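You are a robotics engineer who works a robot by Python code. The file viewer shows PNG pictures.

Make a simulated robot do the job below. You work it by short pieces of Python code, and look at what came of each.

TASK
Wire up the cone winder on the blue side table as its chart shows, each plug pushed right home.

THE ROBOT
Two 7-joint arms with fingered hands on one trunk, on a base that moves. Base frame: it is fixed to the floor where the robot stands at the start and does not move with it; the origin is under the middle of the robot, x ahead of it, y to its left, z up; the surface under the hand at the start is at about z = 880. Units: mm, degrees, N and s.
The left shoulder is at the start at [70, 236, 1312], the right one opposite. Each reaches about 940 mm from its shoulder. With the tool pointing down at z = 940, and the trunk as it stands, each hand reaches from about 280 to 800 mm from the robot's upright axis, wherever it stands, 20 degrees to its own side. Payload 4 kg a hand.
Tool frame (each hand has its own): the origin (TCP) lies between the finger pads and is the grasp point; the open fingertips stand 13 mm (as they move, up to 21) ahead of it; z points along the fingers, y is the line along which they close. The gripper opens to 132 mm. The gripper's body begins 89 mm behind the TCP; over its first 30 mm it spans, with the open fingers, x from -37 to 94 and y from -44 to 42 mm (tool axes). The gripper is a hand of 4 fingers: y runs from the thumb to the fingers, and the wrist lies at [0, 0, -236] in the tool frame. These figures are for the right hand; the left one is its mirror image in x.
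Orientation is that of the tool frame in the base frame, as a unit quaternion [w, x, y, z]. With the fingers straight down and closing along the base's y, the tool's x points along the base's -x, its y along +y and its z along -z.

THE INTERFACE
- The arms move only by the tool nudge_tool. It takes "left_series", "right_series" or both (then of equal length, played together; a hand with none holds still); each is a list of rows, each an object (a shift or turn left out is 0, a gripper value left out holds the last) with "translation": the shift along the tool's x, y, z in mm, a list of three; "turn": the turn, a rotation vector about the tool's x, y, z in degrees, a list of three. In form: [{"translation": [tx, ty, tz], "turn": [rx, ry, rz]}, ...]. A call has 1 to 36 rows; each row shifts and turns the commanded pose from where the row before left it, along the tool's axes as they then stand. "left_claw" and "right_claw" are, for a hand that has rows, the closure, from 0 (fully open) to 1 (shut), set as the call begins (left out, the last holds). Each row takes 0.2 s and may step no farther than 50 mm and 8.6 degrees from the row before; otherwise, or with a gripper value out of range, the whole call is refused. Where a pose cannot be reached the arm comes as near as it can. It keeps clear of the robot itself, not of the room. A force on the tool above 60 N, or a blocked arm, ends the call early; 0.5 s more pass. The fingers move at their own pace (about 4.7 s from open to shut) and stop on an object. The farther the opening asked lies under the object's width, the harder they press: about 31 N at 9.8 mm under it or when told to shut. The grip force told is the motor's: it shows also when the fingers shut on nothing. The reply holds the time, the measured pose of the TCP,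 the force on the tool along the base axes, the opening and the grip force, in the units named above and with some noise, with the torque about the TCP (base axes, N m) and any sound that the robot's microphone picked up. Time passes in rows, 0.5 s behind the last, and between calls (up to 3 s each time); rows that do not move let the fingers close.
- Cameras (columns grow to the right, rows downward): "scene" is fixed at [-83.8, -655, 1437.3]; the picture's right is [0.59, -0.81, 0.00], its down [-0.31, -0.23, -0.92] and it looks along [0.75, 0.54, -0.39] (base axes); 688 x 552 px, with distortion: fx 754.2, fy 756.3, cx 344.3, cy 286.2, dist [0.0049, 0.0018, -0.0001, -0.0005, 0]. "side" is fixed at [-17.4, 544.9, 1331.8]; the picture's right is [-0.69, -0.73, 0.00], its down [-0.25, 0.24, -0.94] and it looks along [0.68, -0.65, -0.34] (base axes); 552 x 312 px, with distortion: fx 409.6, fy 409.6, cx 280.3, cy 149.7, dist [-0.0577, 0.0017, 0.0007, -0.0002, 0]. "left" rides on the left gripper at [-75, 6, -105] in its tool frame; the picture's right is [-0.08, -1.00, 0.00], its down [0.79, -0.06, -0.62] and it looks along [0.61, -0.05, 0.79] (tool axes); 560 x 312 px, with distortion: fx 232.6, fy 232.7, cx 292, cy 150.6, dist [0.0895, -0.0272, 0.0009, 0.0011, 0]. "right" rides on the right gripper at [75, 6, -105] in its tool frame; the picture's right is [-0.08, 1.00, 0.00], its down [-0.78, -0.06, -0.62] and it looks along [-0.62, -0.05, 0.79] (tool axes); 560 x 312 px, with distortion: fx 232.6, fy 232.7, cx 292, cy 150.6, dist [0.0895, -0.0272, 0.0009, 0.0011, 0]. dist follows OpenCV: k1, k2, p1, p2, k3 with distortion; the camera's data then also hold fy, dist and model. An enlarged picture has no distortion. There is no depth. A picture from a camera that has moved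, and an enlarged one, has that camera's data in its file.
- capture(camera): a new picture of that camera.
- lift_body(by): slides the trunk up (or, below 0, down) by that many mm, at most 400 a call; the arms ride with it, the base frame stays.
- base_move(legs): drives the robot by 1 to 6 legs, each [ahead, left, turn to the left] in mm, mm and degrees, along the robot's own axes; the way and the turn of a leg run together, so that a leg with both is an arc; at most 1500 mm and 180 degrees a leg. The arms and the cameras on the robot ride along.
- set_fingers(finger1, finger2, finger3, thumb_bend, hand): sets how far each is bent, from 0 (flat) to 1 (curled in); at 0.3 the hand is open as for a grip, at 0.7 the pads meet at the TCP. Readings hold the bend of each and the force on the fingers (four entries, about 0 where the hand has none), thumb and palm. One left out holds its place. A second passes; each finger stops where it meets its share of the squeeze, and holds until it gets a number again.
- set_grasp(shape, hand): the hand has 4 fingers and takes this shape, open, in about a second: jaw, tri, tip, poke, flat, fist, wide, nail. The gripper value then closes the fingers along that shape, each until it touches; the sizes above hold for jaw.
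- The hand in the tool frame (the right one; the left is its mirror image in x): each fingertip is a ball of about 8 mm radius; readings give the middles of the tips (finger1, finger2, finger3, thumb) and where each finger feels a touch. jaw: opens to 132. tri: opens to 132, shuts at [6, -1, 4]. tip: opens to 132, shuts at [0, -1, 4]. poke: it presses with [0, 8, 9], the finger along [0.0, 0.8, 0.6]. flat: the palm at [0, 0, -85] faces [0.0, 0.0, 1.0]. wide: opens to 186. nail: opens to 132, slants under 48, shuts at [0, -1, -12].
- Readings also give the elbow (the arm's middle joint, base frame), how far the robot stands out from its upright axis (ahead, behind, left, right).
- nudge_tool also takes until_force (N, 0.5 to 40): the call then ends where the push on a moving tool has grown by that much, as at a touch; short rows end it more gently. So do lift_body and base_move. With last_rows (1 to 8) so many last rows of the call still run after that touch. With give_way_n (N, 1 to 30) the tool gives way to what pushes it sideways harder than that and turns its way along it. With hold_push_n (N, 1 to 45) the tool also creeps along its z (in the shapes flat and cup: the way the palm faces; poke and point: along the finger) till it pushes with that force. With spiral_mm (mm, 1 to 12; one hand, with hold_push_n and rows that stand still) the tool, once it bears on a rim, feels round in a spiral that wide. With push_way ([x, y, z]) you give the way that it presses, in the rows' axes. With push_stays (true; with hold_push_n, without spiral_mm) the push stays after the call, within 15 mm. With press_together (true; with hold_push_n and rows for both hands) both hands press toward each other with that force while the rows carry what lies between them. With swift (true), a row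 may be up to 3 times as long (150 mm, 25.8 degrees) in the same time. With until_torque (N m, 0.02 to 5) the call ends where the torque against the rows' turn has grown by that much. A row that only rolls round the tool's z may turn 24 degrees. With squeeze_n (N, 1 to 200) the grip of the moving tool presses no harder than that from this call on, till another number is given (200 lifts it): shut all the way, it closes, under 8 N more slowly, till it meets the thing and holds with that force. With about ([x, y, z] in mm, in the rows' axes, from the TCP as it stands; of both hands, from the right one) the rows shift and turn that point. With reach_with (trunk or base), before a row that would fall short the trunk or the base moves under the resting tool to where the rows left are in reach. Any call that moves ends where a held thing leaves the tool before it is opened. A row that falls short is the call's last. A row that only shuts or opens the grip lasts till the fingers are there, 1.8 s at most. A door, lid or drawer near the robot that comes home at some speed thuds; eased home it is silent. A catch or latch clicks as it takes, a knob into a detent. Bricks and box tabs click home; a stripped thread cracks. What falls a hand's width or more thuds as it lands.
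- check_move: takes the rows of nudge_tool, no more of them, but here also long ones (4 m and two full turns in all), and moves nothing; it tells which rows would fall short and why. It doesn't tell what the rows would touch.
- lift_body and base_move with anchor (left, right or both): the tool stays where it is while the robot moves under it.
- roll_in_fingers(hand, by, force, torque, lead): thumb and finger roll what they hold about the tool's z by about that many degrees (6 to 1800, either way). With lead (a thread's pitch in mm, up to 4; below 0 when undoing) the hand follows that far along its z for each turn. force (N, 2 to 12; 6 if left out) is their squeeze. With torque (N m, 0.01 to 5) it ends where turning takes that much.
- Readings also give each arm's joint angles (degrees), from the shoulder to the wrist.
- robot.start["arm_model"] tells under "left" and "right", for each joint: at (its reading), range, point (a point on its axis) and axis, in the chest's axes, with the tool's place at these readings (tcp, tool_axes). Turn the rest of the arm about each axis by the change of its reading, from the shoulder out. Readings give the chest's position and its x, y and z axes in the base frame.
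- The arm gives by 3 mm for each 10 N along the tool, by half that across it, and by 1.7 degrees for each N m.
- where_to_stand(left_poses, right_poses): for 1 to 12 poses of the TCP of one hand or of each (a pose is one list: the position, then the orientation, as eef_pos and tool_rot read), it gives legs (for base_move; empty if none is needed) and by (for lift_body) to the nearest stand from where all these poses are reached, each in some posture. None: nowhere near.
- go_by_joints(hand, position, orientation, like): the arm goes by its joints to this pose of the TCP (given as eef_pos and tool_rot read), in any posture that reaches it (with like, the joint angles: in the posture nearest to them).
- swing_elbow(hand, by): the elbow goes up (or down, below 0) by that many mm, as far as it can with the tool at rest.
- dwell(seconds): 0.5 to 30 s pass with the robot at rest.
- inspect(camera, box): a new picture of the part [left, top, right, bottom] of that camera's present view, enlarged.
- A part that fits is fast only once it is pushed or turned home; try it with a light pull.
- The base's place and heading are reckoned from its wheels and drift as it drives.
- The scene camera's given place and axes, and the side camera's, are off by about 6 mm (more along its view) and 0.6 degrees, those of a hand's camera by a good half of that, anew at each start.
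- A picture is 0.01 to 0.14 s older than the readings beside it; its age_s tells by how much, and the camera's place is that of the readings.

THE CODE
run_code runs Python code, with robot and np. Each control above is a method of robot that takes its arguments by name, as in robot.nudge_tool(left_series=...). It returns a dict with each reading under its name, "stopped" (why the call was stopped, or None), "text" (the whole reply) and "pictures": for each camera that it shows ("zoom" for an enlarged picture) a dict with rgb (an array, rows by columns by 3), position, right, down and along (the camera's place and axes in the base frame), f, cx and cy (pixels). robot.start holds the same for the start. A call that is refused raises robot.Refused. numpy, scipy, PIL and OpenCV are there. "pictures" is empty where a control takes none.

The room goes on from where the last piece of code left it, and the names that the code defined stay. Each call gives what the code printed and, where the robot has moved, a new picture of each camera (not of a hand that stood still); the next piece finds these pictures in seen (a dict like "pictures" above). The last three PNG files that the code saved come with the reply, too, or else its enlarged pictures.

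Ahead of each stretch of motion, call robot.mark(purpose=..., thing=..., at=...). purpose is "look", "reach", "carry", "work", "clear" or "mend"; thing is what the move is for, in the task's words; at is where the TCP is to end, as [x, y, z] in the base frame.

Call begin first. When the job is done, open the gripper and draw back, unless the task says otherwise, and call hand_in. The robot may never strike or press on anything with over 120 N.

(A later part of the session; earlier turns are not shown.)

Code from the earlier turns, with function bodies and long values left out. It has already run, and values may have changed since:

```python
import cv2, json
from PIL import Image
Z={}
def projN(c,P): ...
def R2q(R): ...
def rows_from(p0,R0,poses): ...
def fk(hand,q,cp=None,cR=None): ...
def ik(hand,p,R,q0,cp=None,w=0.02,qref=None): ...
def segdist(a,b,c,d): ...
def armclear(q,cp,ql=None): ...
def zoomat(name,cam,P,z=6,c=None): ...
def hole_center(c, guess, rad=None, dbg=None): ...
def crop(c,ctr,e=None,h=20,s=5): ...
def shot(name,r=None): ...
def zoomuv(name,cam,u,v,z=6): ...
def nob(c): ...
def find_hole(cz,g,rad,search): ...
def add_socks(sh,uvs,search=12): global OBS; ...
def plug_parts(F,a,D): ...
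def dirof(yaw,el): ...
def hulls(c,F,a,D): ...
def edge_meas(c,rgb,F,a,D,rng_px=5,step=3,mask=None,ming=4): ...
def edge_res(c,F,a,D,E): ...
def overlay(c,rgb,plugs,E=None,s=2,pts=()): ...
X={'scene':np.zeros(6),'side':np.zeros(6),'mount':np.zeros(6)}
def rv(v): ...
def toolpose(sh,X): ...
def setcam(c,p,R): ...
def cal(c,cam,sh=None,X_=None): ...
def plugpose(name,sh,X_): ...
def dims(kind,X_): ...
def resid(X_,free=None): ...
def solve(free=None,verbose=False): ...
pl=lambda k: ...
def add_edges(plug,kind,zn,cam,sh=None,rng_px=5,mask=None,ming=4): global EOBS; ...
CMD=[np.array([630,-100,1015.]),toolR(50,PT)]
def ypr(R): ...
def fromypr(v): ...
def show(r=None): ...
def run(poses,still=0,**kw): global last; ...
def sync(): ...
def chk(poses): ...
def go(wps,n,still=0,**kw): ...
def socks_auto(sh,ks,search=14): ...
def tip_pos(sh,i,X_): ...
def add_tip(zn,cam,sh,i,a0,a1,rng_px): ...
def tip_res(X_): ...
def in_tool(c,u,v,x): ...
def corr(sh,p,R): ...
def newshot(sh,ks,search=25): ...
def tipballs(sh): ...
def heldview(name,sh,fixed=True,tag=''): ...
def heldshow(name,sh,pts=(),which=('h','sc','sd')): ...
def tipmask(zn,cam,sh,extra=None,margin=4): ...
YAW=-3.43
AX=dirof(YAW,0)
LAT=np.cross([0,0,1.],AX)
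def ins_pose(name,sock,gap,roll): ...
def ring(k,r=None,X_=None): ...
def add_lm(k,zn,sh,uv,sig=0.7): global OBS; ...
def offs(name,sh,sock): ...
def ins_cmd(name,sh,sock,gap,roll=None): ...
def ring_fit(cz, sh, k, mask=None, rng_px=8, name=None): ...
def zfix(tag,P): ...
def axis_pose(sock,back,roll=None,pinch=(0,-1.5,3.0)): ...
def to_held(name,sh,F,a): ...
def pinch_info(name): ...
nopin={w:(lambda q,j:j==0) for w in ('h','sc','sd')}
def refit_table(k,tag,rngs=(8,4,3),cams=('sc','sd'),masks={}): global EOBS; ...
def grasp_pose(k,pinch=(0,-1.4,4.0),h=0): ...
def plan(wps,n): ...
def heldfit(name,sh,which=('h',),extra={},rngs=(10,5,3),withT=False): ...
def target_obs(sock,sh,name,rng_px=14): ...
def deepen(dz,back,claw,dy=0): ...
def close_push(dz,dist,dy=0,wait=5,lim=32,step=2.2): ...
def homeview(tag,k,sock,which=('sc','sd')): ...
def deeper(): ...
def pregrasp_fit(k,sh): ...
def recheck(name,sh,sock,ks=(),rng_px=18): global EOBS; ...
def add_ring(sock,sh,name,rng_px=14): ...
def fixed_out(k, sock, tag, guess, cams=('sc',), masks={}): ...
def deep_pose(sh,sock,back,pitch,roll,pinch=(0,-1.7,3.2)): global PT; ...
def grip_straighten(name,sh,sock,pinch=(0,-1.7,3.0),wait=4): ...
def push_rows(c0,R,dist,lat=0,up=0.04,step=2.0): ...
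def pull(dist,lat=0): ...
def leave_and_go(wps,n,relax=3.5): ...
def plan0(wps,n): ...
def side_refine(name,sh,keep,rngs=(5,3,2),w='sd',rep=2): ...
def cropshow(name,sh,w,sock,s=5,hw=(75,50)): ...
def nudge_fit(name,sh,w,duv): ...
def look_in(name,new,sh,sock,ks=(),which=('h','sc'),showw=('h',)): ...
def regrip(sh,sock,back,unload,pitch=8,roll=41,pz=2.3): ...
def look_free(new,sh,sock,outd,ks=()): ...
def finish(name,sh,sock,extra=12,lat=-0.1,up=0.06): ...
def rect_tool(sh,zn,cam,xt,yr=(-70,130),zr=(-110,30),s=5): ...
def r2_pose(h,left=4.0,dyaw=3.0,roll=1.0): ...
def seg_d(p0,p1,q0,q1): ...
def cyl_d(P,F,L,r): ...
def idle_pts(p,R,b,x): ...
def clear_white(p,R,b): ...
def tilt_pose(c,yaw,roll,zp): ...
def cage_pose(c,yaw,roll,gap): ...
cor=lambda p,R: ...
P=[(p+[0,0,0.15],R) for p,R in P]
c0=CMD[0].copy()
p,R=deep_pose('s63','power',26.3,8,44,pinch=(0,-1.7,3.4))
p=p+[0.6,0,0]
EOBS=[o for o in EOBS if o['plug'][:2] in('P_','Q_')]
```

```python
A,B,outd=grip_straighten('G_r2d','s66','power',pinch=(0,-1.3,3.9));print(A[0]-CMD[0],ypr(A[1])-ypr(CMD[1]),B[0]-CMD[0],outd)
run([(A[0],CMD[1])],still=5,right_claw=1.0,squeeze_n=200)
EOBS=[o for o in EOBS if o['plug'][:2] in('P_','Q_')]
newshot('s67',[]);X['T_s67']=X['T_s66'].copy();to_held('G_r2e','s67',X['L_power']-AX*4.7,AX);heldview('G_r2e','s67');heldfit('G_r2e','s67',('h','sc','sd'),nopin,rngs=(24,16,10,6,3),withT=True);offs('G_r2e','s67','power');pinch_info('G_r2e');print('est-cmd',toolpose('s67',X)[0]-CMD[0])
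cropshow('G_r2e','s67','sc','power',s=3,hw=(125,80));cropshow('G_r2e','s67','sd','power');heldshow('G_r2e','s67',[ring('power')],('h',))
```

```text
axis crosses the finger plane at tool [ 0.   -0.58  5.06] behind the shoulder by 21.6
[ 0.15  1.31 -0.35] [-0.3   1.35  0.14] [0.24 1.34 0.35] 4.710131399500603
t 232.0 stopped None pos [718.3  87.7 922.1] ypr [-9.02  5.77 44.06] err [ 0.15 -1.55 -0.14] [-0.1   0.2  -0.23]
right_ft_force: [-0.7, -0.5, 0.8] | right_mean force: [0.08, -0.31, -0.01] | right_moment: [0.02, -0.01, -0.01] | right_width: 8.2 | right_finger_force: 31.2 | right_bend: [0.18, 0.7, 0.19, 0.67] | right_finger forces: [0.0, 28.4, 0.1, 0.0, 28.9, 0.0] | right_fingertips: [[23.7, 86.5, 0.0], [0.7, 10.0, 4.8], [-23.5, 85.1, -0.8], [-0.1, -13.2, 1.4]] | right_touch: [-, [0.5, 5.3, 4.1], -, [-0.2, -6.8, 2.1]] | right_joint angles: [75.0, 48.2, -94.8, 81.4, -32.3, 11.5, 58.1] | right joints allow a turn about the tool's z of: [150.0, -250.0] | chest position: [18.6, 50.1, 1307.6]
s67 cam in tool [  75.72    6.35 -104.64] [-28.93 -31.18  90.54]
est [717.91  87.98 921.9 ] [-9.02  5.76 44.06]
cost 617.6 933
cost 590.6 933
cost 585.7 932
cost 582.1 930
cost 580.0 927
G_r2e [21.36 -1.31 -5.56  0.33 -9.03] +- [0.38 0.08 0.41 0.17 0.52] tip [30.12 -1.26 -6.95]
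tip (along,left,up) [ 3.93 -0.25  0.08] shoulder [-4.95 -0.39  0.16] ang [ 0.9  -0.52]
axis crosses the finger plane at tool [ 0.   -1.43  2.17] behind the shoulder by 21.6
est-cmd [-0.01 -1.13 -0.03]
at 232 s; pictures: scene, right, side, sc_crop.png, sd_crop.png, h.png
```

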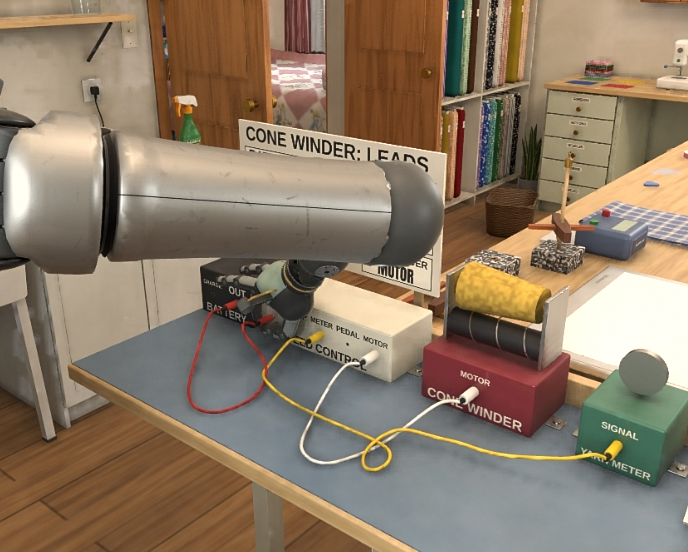

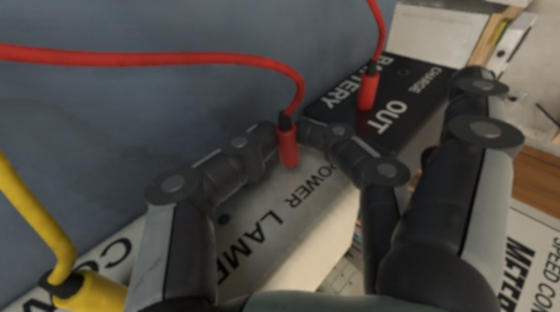

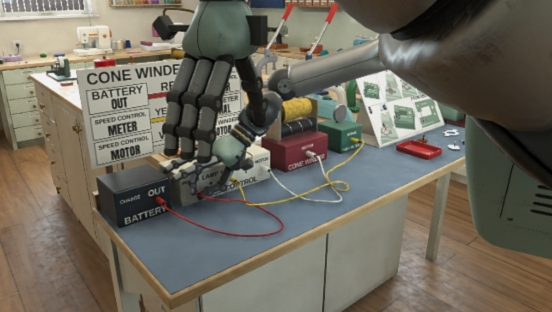

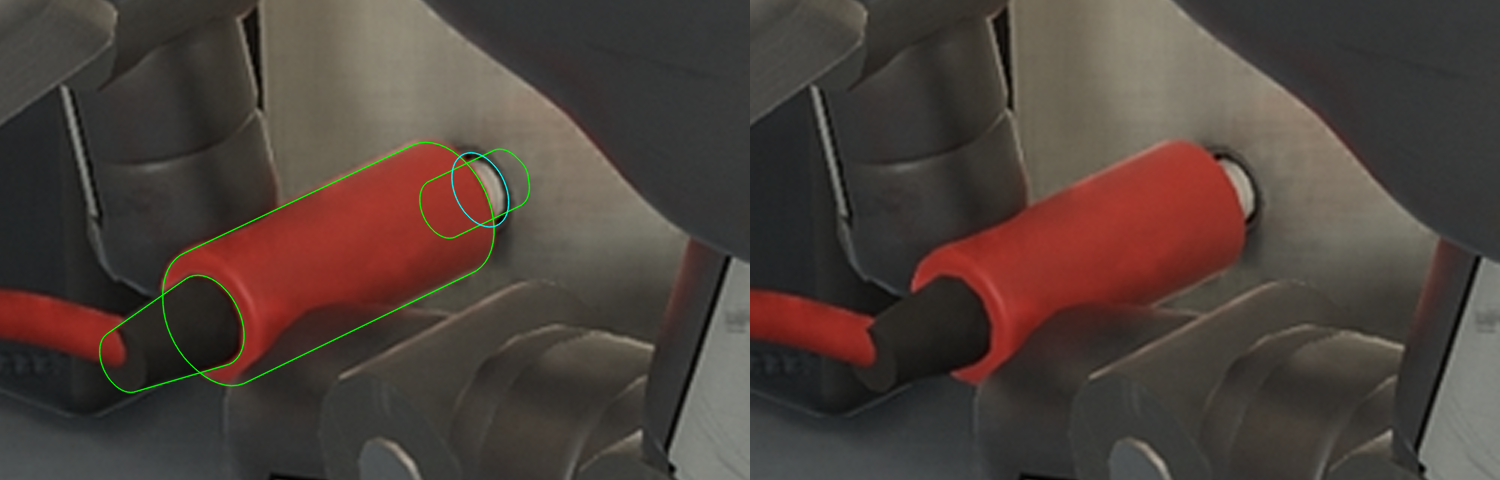

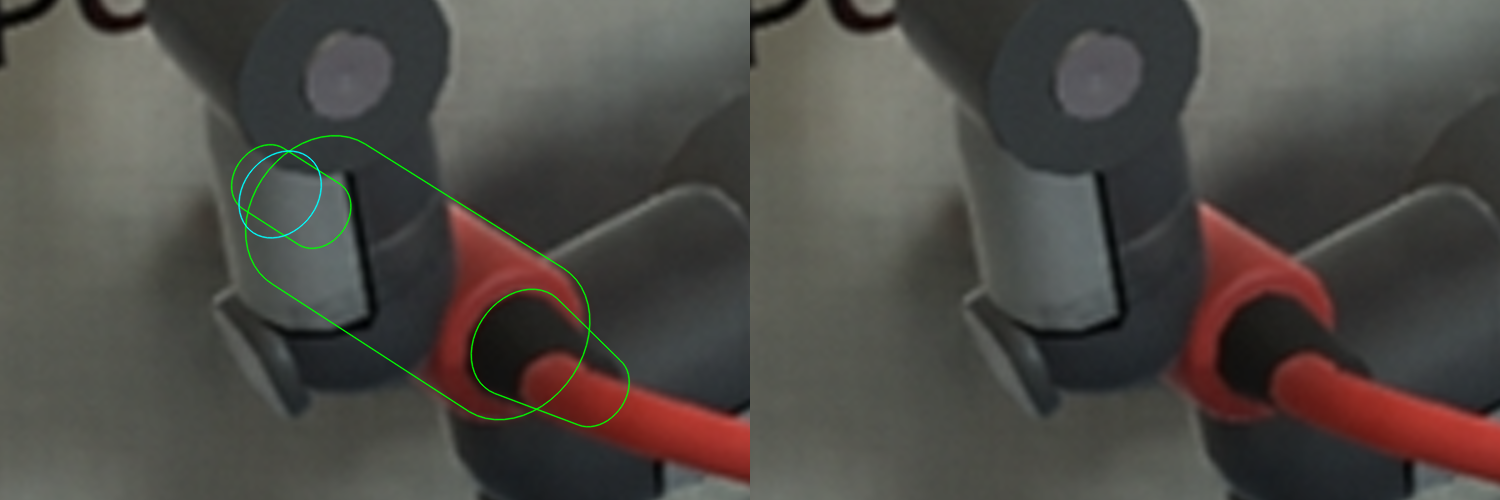

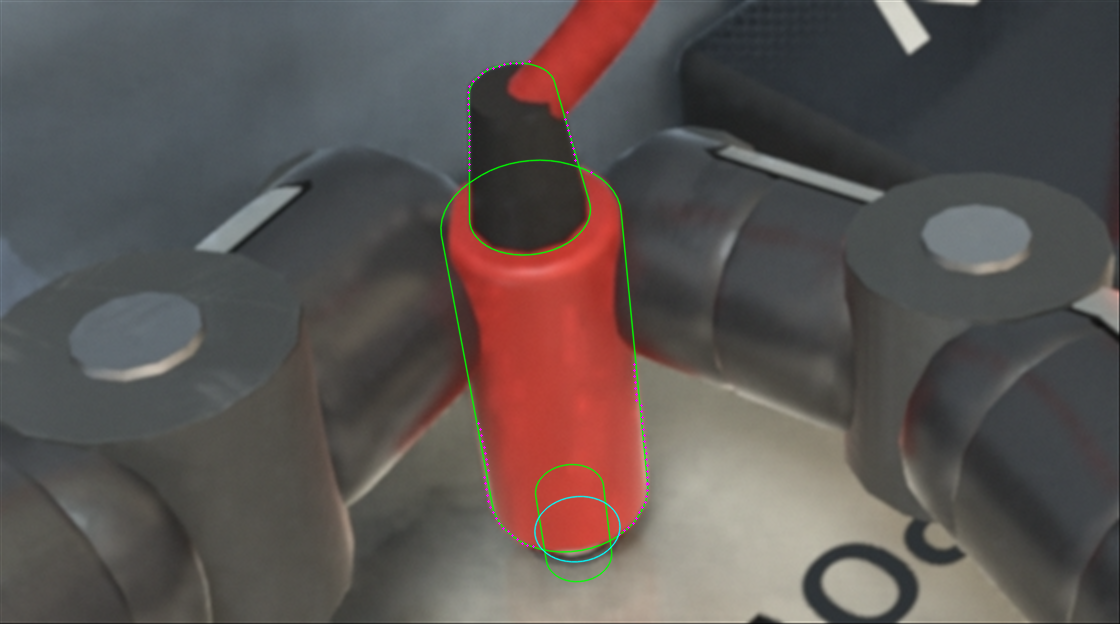

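```python
robot.mark(purpose='work',thing='red plug into SPEED CONTROL POWER',at=[float(v) for v in CMD[0]+AX*5])
run(push_rows(CMD[0].copy(),CMD[1],16.3,lat=-0.09,up=0.05),still=2,until_force=30)
homeview('hv_r2','r2','power')
```

```text
t 234.5 stopped None pos [722.4  88.5 921.2] ypr [-8.29  5.21 43.87] err [-11.93   1.69  -1.86] [ 0.63 -0.36 -0.42]
right_ft_force: [-19.8, -0.1, 0.3] | right_mean force: [-18.84, -0.11, 1.25] | right_moment: [-0.02, 0.05, -0.01] | right_width: 8.5 | right_finger_force: 31.4 | right_bend: [0.24, 0.7, 0.27, 0.67] | right_finger forces: [0.0, 30.7, 0.0, 0.0, 30.3, 0.1] | right_fingertips: [[23.0, 79.6, 2.9], [0.7, 9.3, 4.3], [-22.8, 76.4, 3.5], [0.6, -11.5, 3.2]] | right_touch: [-, [0.6, 5.3, 2.8], -, [-0.2, -5.8, 1.6]] | right_joint angles: [75.2, 46.2, -95.6, 77.2, -32.5, 14.4, 57.0] | right joints allow a turn about the tool's z of: [160.0, -250.0] | chest position: [14.7, 50.9, 1311.1] | heard: snap
at 235 s; pictures: scene, right, side, sc.png, sd.png
```

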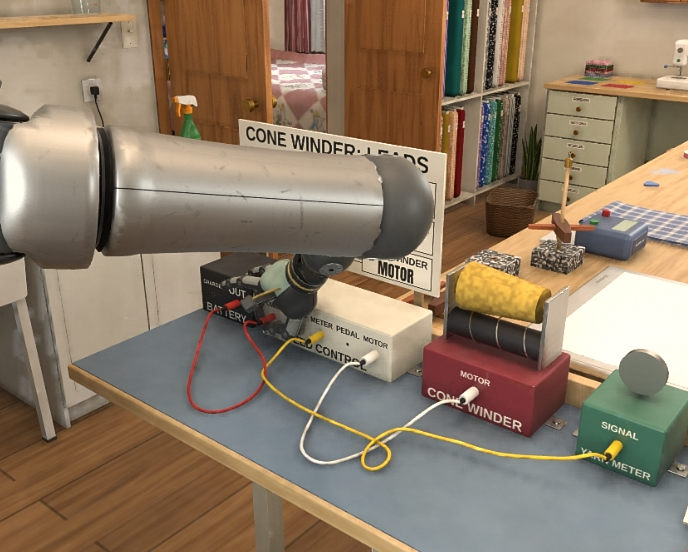

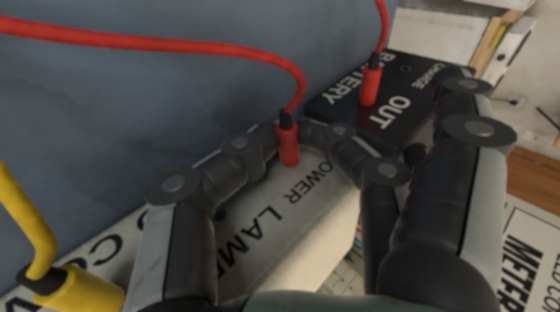

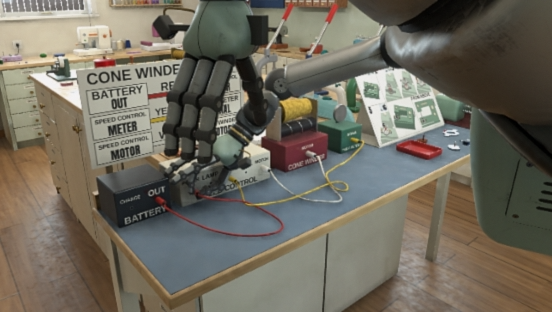

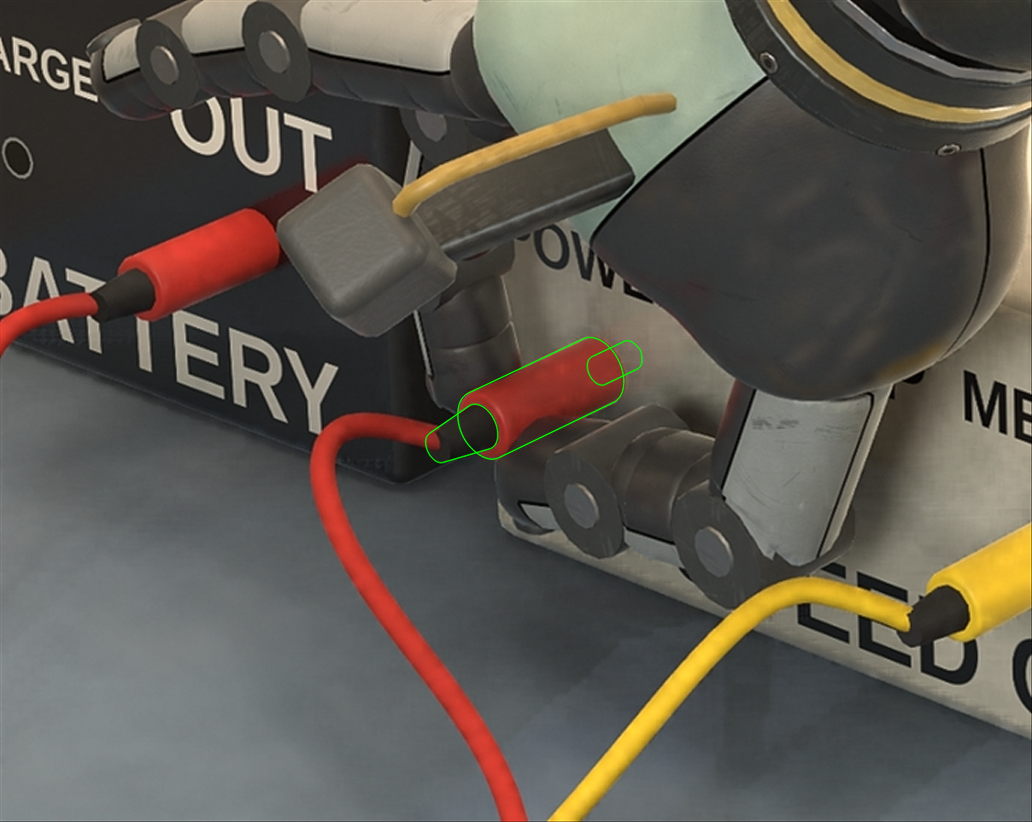

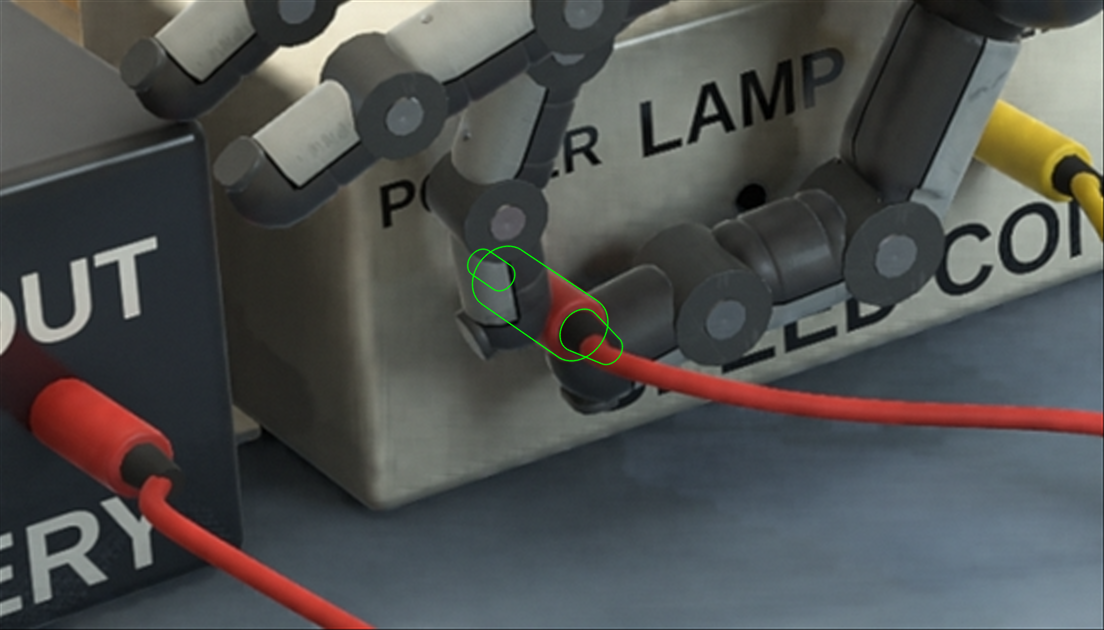

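```python
robot.mark(purpose='work',thing='red plug (light pull to check)',at=[721.,88.5,921.5])
pull(15.3,lat=-0.1)
homeview('hv_r2b','r2','power',which=('sc',))
```

```text
t 236.0 stopped None pos [722.   88.7 921.5] ypr [-9.13  5.73 44.1 ] err [ 2.85 -0.55 -0.95] [-0.22  0.16 -0.19]
right_ft_force: [3.7, -1.2, 0.0] | right_mean force: [3.39, -0.82, -0.29] | right_moment: [0.0, 0.04, 0.01] | right_width: 8.5 | right_finger_force: 30.9 | right_bend: [0.24, 0.7, 0.27, 0.67] | right_finger forces: [0.0, 29.7, 0.1, 0.1, 31.5, 0.0] | right_fingertips: [[23.0, 79.6, 2.9], [0.7, 9.3, 4.3], [-22.8, 76.4, 3.5], [0.6, -11.5, 3.2]] | right_touch: [-, [0.0, 5.2, 4.0], -, [0.1, -6.1, 1.6]] | right_joint angles: [74.8, 47.6, -95.0, 80.2, -31.9, 11.8, 57.8] | right joints allow a turn about the tool's z of: [150.0, -250.0] | chest position: [19.4, 49.8, 1311.7]
pull 3.4329870988970916
at 236 s; pictures: scene, side, sc.png
```

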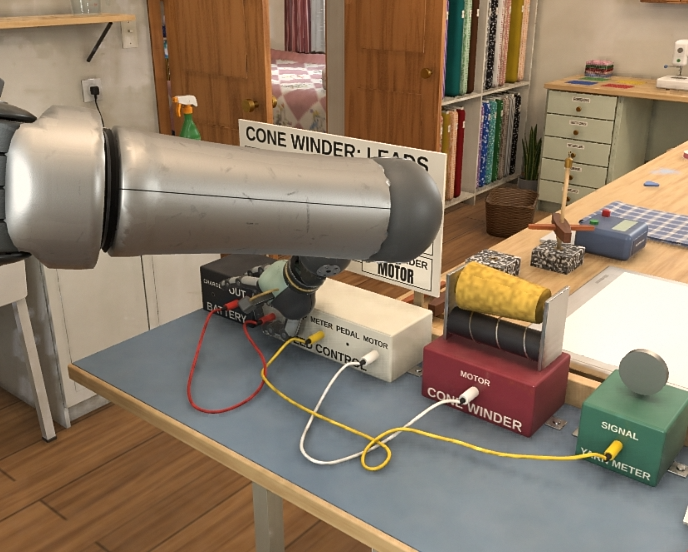

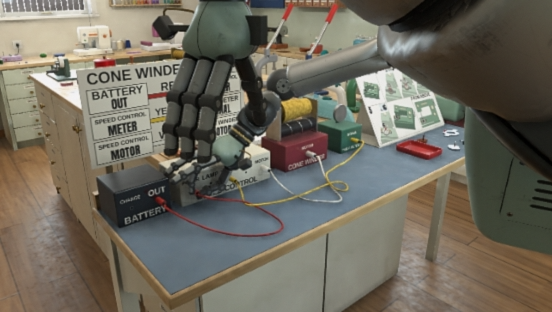

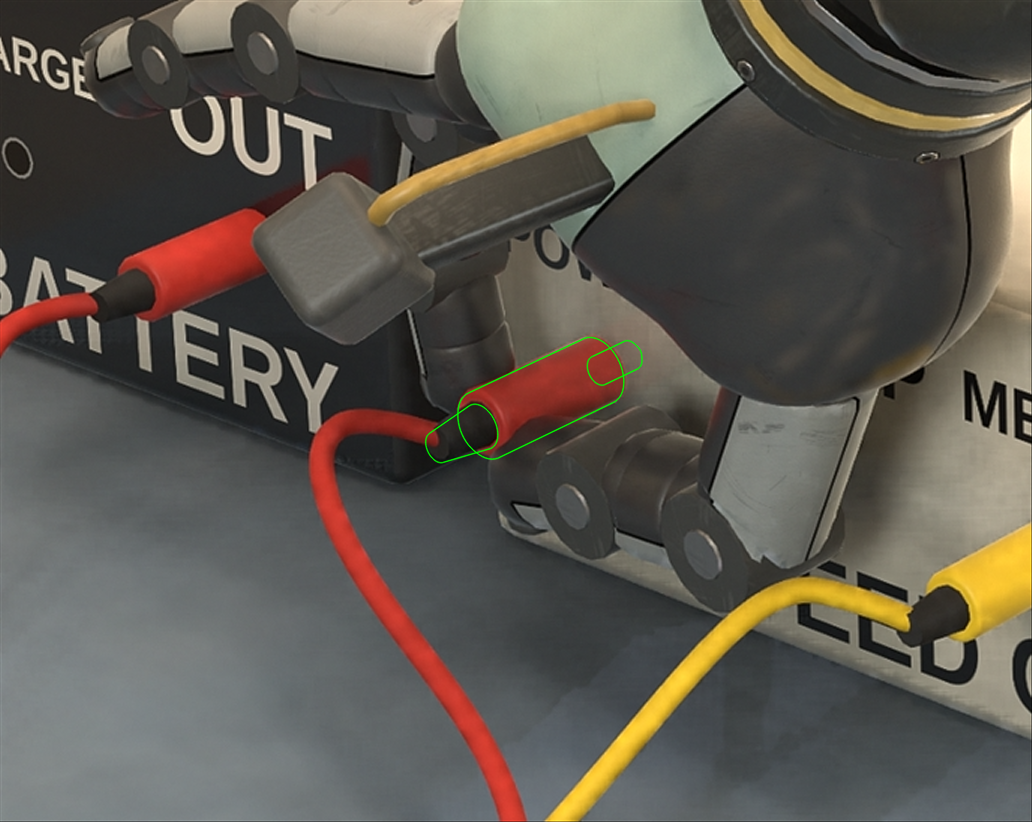

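```python
pe=np.array([510.,-60.,1120.])
robot.mark(purpose='clear',thing='red plug',at=[float(t) for t in pe])
P=leave_and_go([(np.array([650,40,1015.]),fromypr([-2,4,30])),(pe,fromypr([8,0,5]))],15,relax=2.6)
for q,Rq in P: print(q,ypr(Rq),'thumb knuckle',q+Rq@[0,-46,-42])
k=[i for i,(q,_) in enumerate(P) if q[2]>975][0]+1
run(P[:k],right_claw=0.85)
go([(pe,fromypr([8,0,5]))],12,still=4,right_claw=0.0)
```

```text
every row is in reach
[721.23  89.13 922.45] [-8.92  5.57 44.29] thumb knuckle [711.78  27.59 920.4 ]
[721.75  89.1  922.45] [-8.92  5.57 44.29] thumb knuckle [712.3   27.56 920.4 ]
[721.46  85.82 925.28] [-8.92  5.57 44.29] thumb knuckle [712.01  24.29 923.24]
[719.54  77.76 933.63] [-8.92  5.57 44.29] thumb knuckle [710.09  16.23 931.58]
[712.39  72.64 947.07] [-7.67  5.57 43.26] thumb knuckle [704.17  10.9  946.13]
[697.61  67.81 964.49] [-4.83  5.57 40.12] thumb knuckle [692.13   5.82 966.95]
[680.51  58.71 984.3 ] [-3.58  5.19 36.48] thumb knuckle [676.05  -3.09 990.69]
[ 660.21   46.42 1005.37] [-2.58  4.37 32.09] thumb knuckle [ 656.61  -14.77 1016.48]
[ 637.92   32.31 1025.87] [-1.22  3.63 27.63] thumb knuckle [ 635.64  -27.88 1041.71]
[ 614.76   17.06 1045.94] [ 0.33  2.93 23.19] thumb knuckle [ 614.04  -41.77 1066.4 ]
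[ 591.67    1.2  1064.76] [ 1.92  2.26 18.91] thumb knuckle [ 592.62  -55.93 1089.57]
[ 569.7   -14.5  1081.46] [ 3.49  1.63 14.97] thumb knuckle [ 572.26  -69.73 1110.14]
[ 549.88  -29.15 1095.4 ] [ 4.95  1.07 11.54] thumb knuckle [ 553.9   -82.48 1127.35]
[ 533.2   -41.83 1106.27] [6.21 0.62 8.74] thumb knuckle [ 538.44  -93.42 1140.78]
[ 520.57  -51.65 1113.95] [7.18 0.28 6.68] thumb knuckle [ 526.71 -101.85 1150.31]
[ 512.68  -57.87 1118.5 ] [7.79 0.07 5.42] thumb knuckle [ 519.38 -107.18 1155.96]
[ 510.  -60. 1120.] [ 8. -0.  5.] thumb knuckle [ 516.89 -109.   1157.83]
t 238.0 stopped None pos [681.3  59.5 983.1] ypr [-3.82  5.39 36.36] err [ 0.79  0.79 -1.2 ] [-0.24  0.19 -0.12]
right_ft_force: [0.1, -0.3, 0.1] | right_moment: [-0.03, 0.0, 0.01] | right_width: 20.3 | right_finger_force: 0.1 | right_bend: [0.04, 0.64, 0.0, 0.64] | right_finger forces: [0.0, 0.0, 0.1, 0.0, 0.0, 0.0] | right_fingertips: [[23.2, 98.2, -9.1], [0.1, 18.0, 5.5], [-22.4, 102.4, -13.3], [0.3, -19.2, 2.8]] | right_joint angles: [85.4, 53.2, -96.4, 91.9, -45.7, 10.7, 60.4] | right joints allow a turn about the tool's z of: [120.0, -250.0] | chest position: [19.5, 49.9, 1311.2]
every row is in reach
t 241.3 stopped None pos [ 508.2  -59.6 1118.8] ypr [7.91 0.24 5.15] err [-1.8  0.4 -1.2] [-0.09  0.24  0.15]
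right_ft_force: [-0.4, 0.6, -0.4] | right_mean force: [0.1, 0.4, -0.14] | right_moment: [-0.04, 0.02, 0.02] | right_width: 131.9 | right_finger_force: 0.0 | right_bend: [0.02, 0.3, 0.0, 0.26] | right_finger forces: [0.0, 0.0, 0.1, 0.1, 0.0, 0.0] | right_fingertips: [[23.6, 102.2, -12.2], [0.5, 73.9, 4.9], [-23.1, 103.0, -11.7], [-0.4, -76.6, 3.1]] | right_joint angles: [130.8, 55.0, -116.8, 125.0, -78.1, 23.4, 77.6] | right joints allow a turn about the tool's z of: [90.0, -250.0] | chest position: [17.1, 50.0, 1311.6]
at 241 s; pictures: scene, right, side
```

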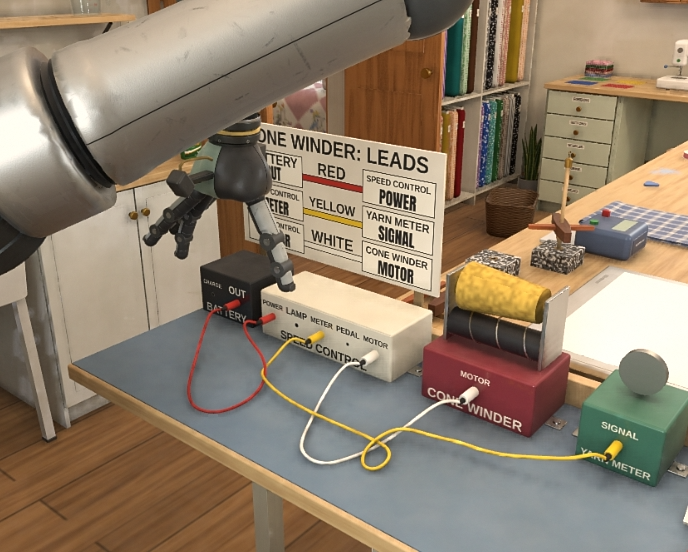

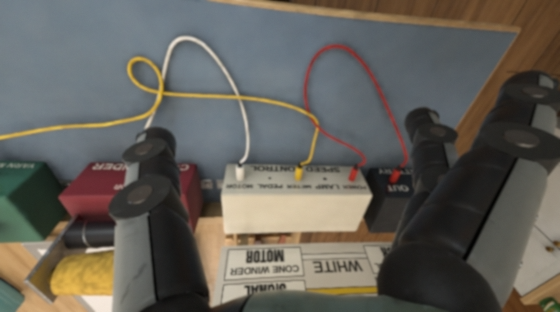

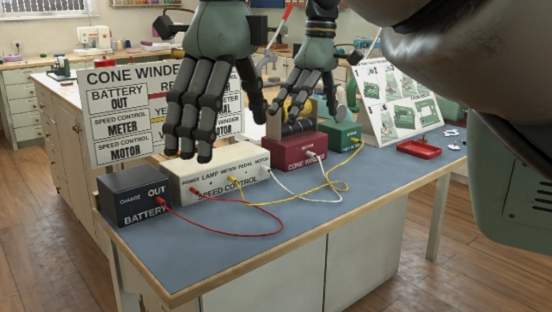

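```python
tiles={'sc':[],'sd':[]}
EOBS=[o for o in EOBS if o['plug'][:2] in('P_',)]
for k,sock in [('r1','out'),('r2','power'),('y1','meter'),('w2','smotor'),('w1','cmotor'),('y2','signal')]:
    nm='Q_'+k;X[nm]=np.r_[X['L_'+sock]+(AX*3.5 if sock=='out' and X['L_out'][0]<749 else 0),YAW,0];tag='fin_'+k
    F,a=plugpose(nm,None,X);zfix(tag,F-a*10)
    for rg in (6,4,3):
        for w in ('sc','sd'): add_edges(nm,k[0],tag+'_'+w,{'sc':'scene','sd':'side'}[w],None,rg)
        solve([nm])
    f=X[nm][:3]-X['L_'+sock];print('##',sock,'shoulder along/left/up',np.array([f@AX,f@LAT,f[2]]),'ang',X[nm][3:]-[YAW,0])
    for w,cam,hw in (('sc','scene',(130,100)),('sd','side',(85,65))):
        z=Z[tag+'_'+w];uv=projN(cal(z,cam),F-a*10+[0,0,6]).astype(int)
        tiles[w].append(cv2.resize(z['rgb'][uv[1]-hw[1]:uv[1]+hw[1],uv[0]-hw[0]:uv[0]+hw[0]],(520,400),interpolation=cv2.INTER_CUBIC))
for w in tiles: Image.fromarray(np.vstack([np.hstack(tiles[w][:3]),np.hstack(tiles[w][3:])])).save('fin_'+w+'.png')
a=robot.start['pictures']['side']['rgb'];b=robot.capture(camera='side')['pictures']['side']['rgb']
Image.fromarray(np.vstack([a,b])).resize((1104,1248)).save('ba.png')
```

```text
cost 590.8 932
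cost 587.9 937
cost 577.2 926
## out shoulder along/left/up [ 3.38 -1.3   0.3 ] ang [ 1.28 -1.13]
cost 589.7 945
cost 585.1 942
cost 583.7 943
## power shoulder along/left/up [0.39 0.1  0.32] ang [-0.19 -0.19]
cost 585.8 946
cost 576.2 941
cost 574.1 944
## meter shoulder along/left/up [0.08 0.03 0.02] ang [-0.01  0.01]
cost 598.6 968
cost 586.5 958
cost 580.7 950
## smotor shoulder along/left/up [ 0.21 -0.42 -0.02] ang [-0.22  0.19]
cost 592.2 974
cost 583.5 970
cost 576.3 962
## cmotor shoulder along/left/up [0.39 0.17 0.05] ang [ 0.22 -0.03]
cost 578.2 960
cost 572.7 958
cost 573.2 961
## signal shoulder along/left/up [-0.18 -0.06  0.16] ang [ 0.19 -0.32]
at 241 s; pictures: fin_sc.png, fin_sd.png, ba.png
```

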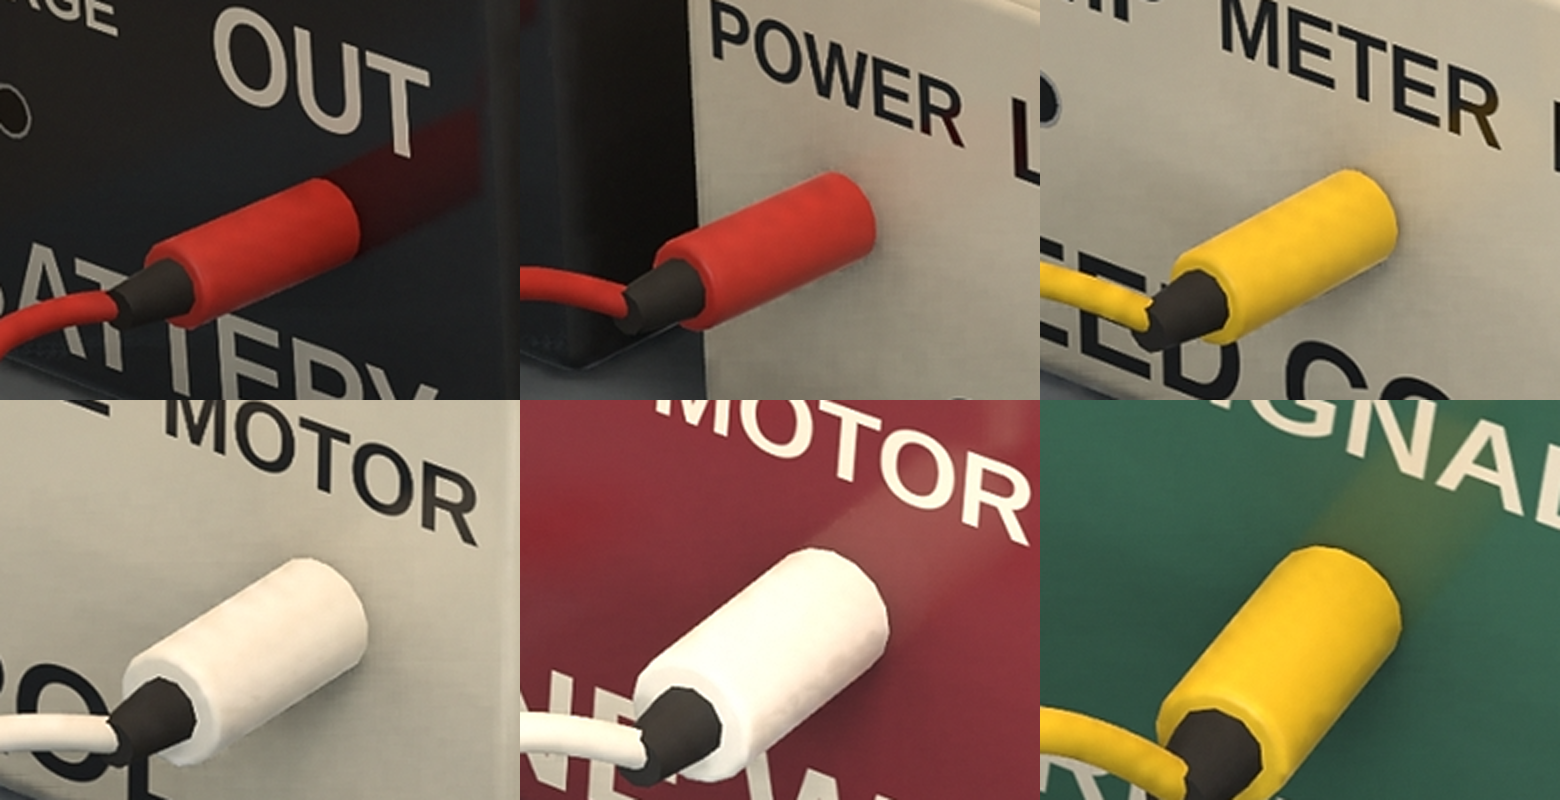

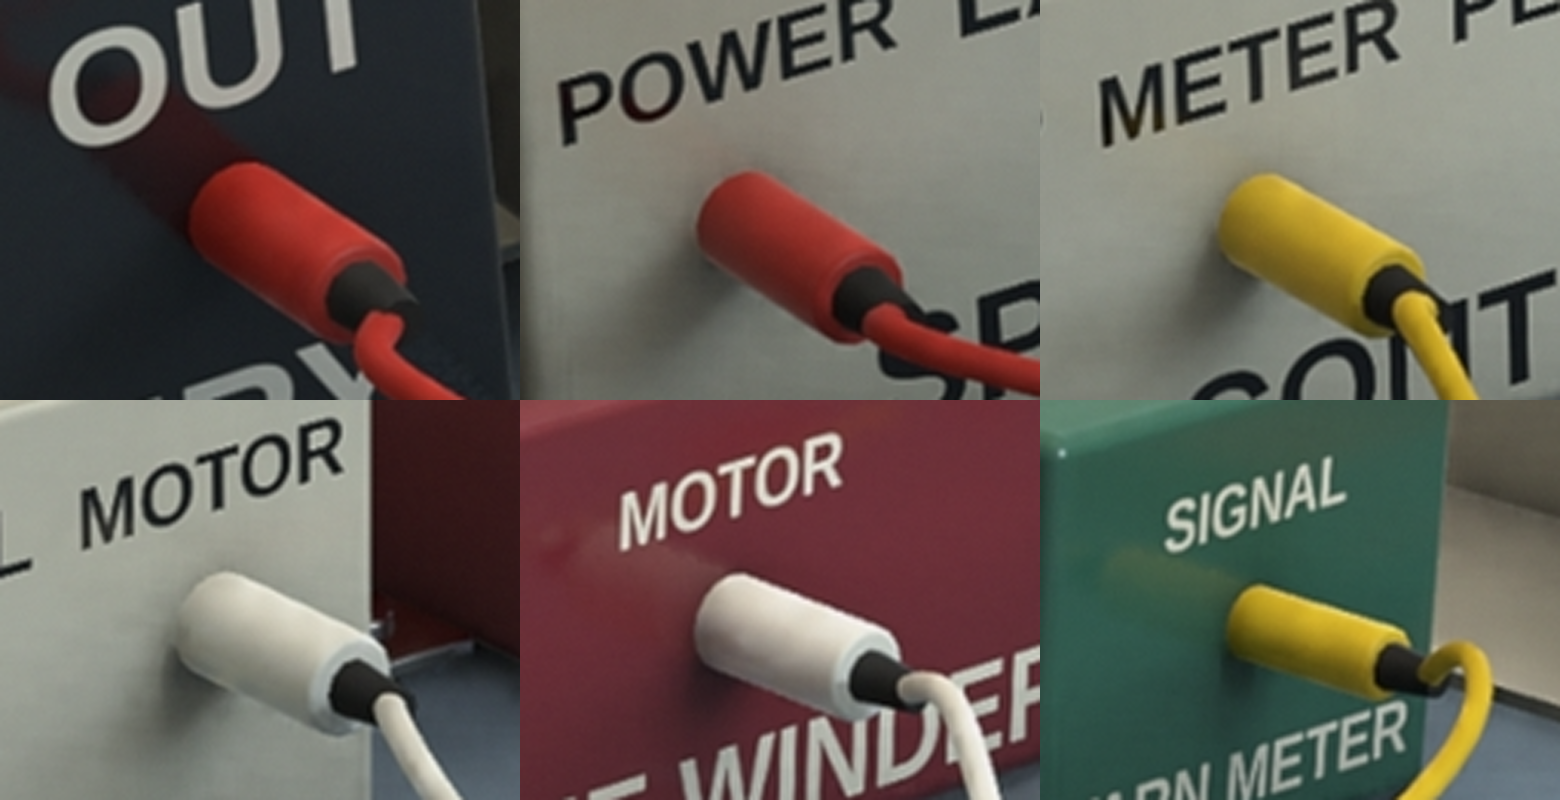

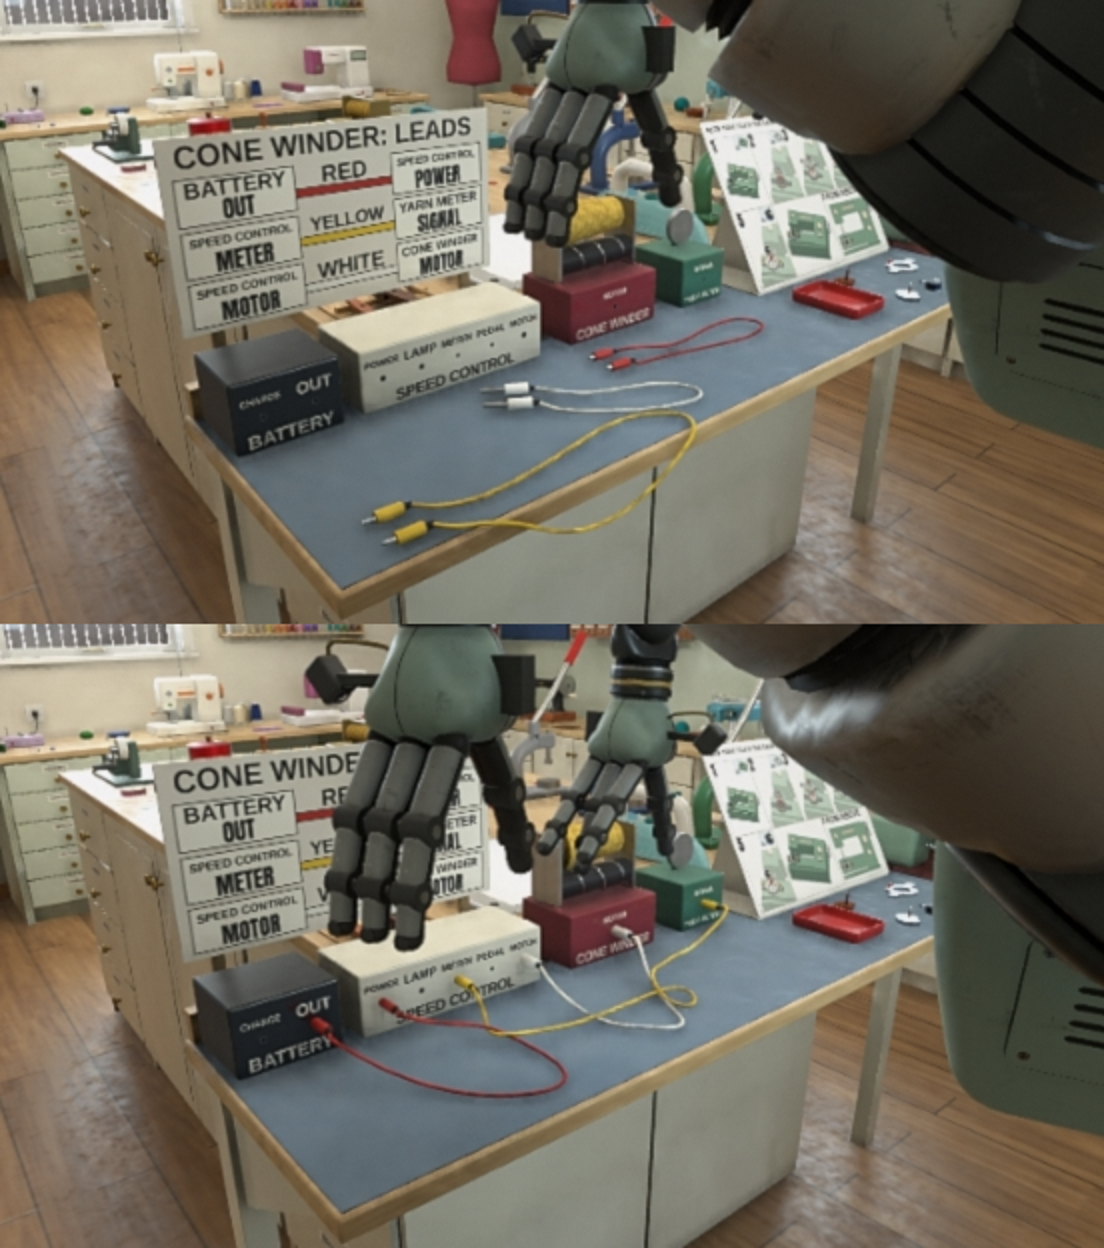

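```python
def face_img(z,cam,d,s=8):
    c=cal(z,cam);l,u=np.meshgrid(np.arange(26,-26,-1/s),np.arange(31,10,-1/s))
    P=X['L_out']+AX*d+l[...,None]*LAT+u[...,None]*np.array([0,0,1.])
    uv=projN(c,P).astype(np.float32);g=cv2.remap(np.ascontiguousarray(z['rgb'][...,1]),uv[...,0],uv[...,1],cv2.INTER_CUBIC).astype(float)
    return (g-g.mean())/g.std()
ds=np.arange(-1,8.01,0.25);cc=[(face_img(Z['fin_r1_sc'],'scene',d)*face_img(Z['fin_r1_sd'],'side',d)).mean() for d in ds]
print('battery face now at',ds[int(np.argmax(cc))],'corr',max(cc),'; plug shoulder at',(X['Q_r1'][:3]-X['L_out'])@AX)
```

```text
battery face now at 4.0 corr 0.911308026296164 ; plug shoulder at 3.3838738995409825
at 241 s; pictures: none, as the robot has not moved
```

Request:
hand_in()

```text
Handed in.
```

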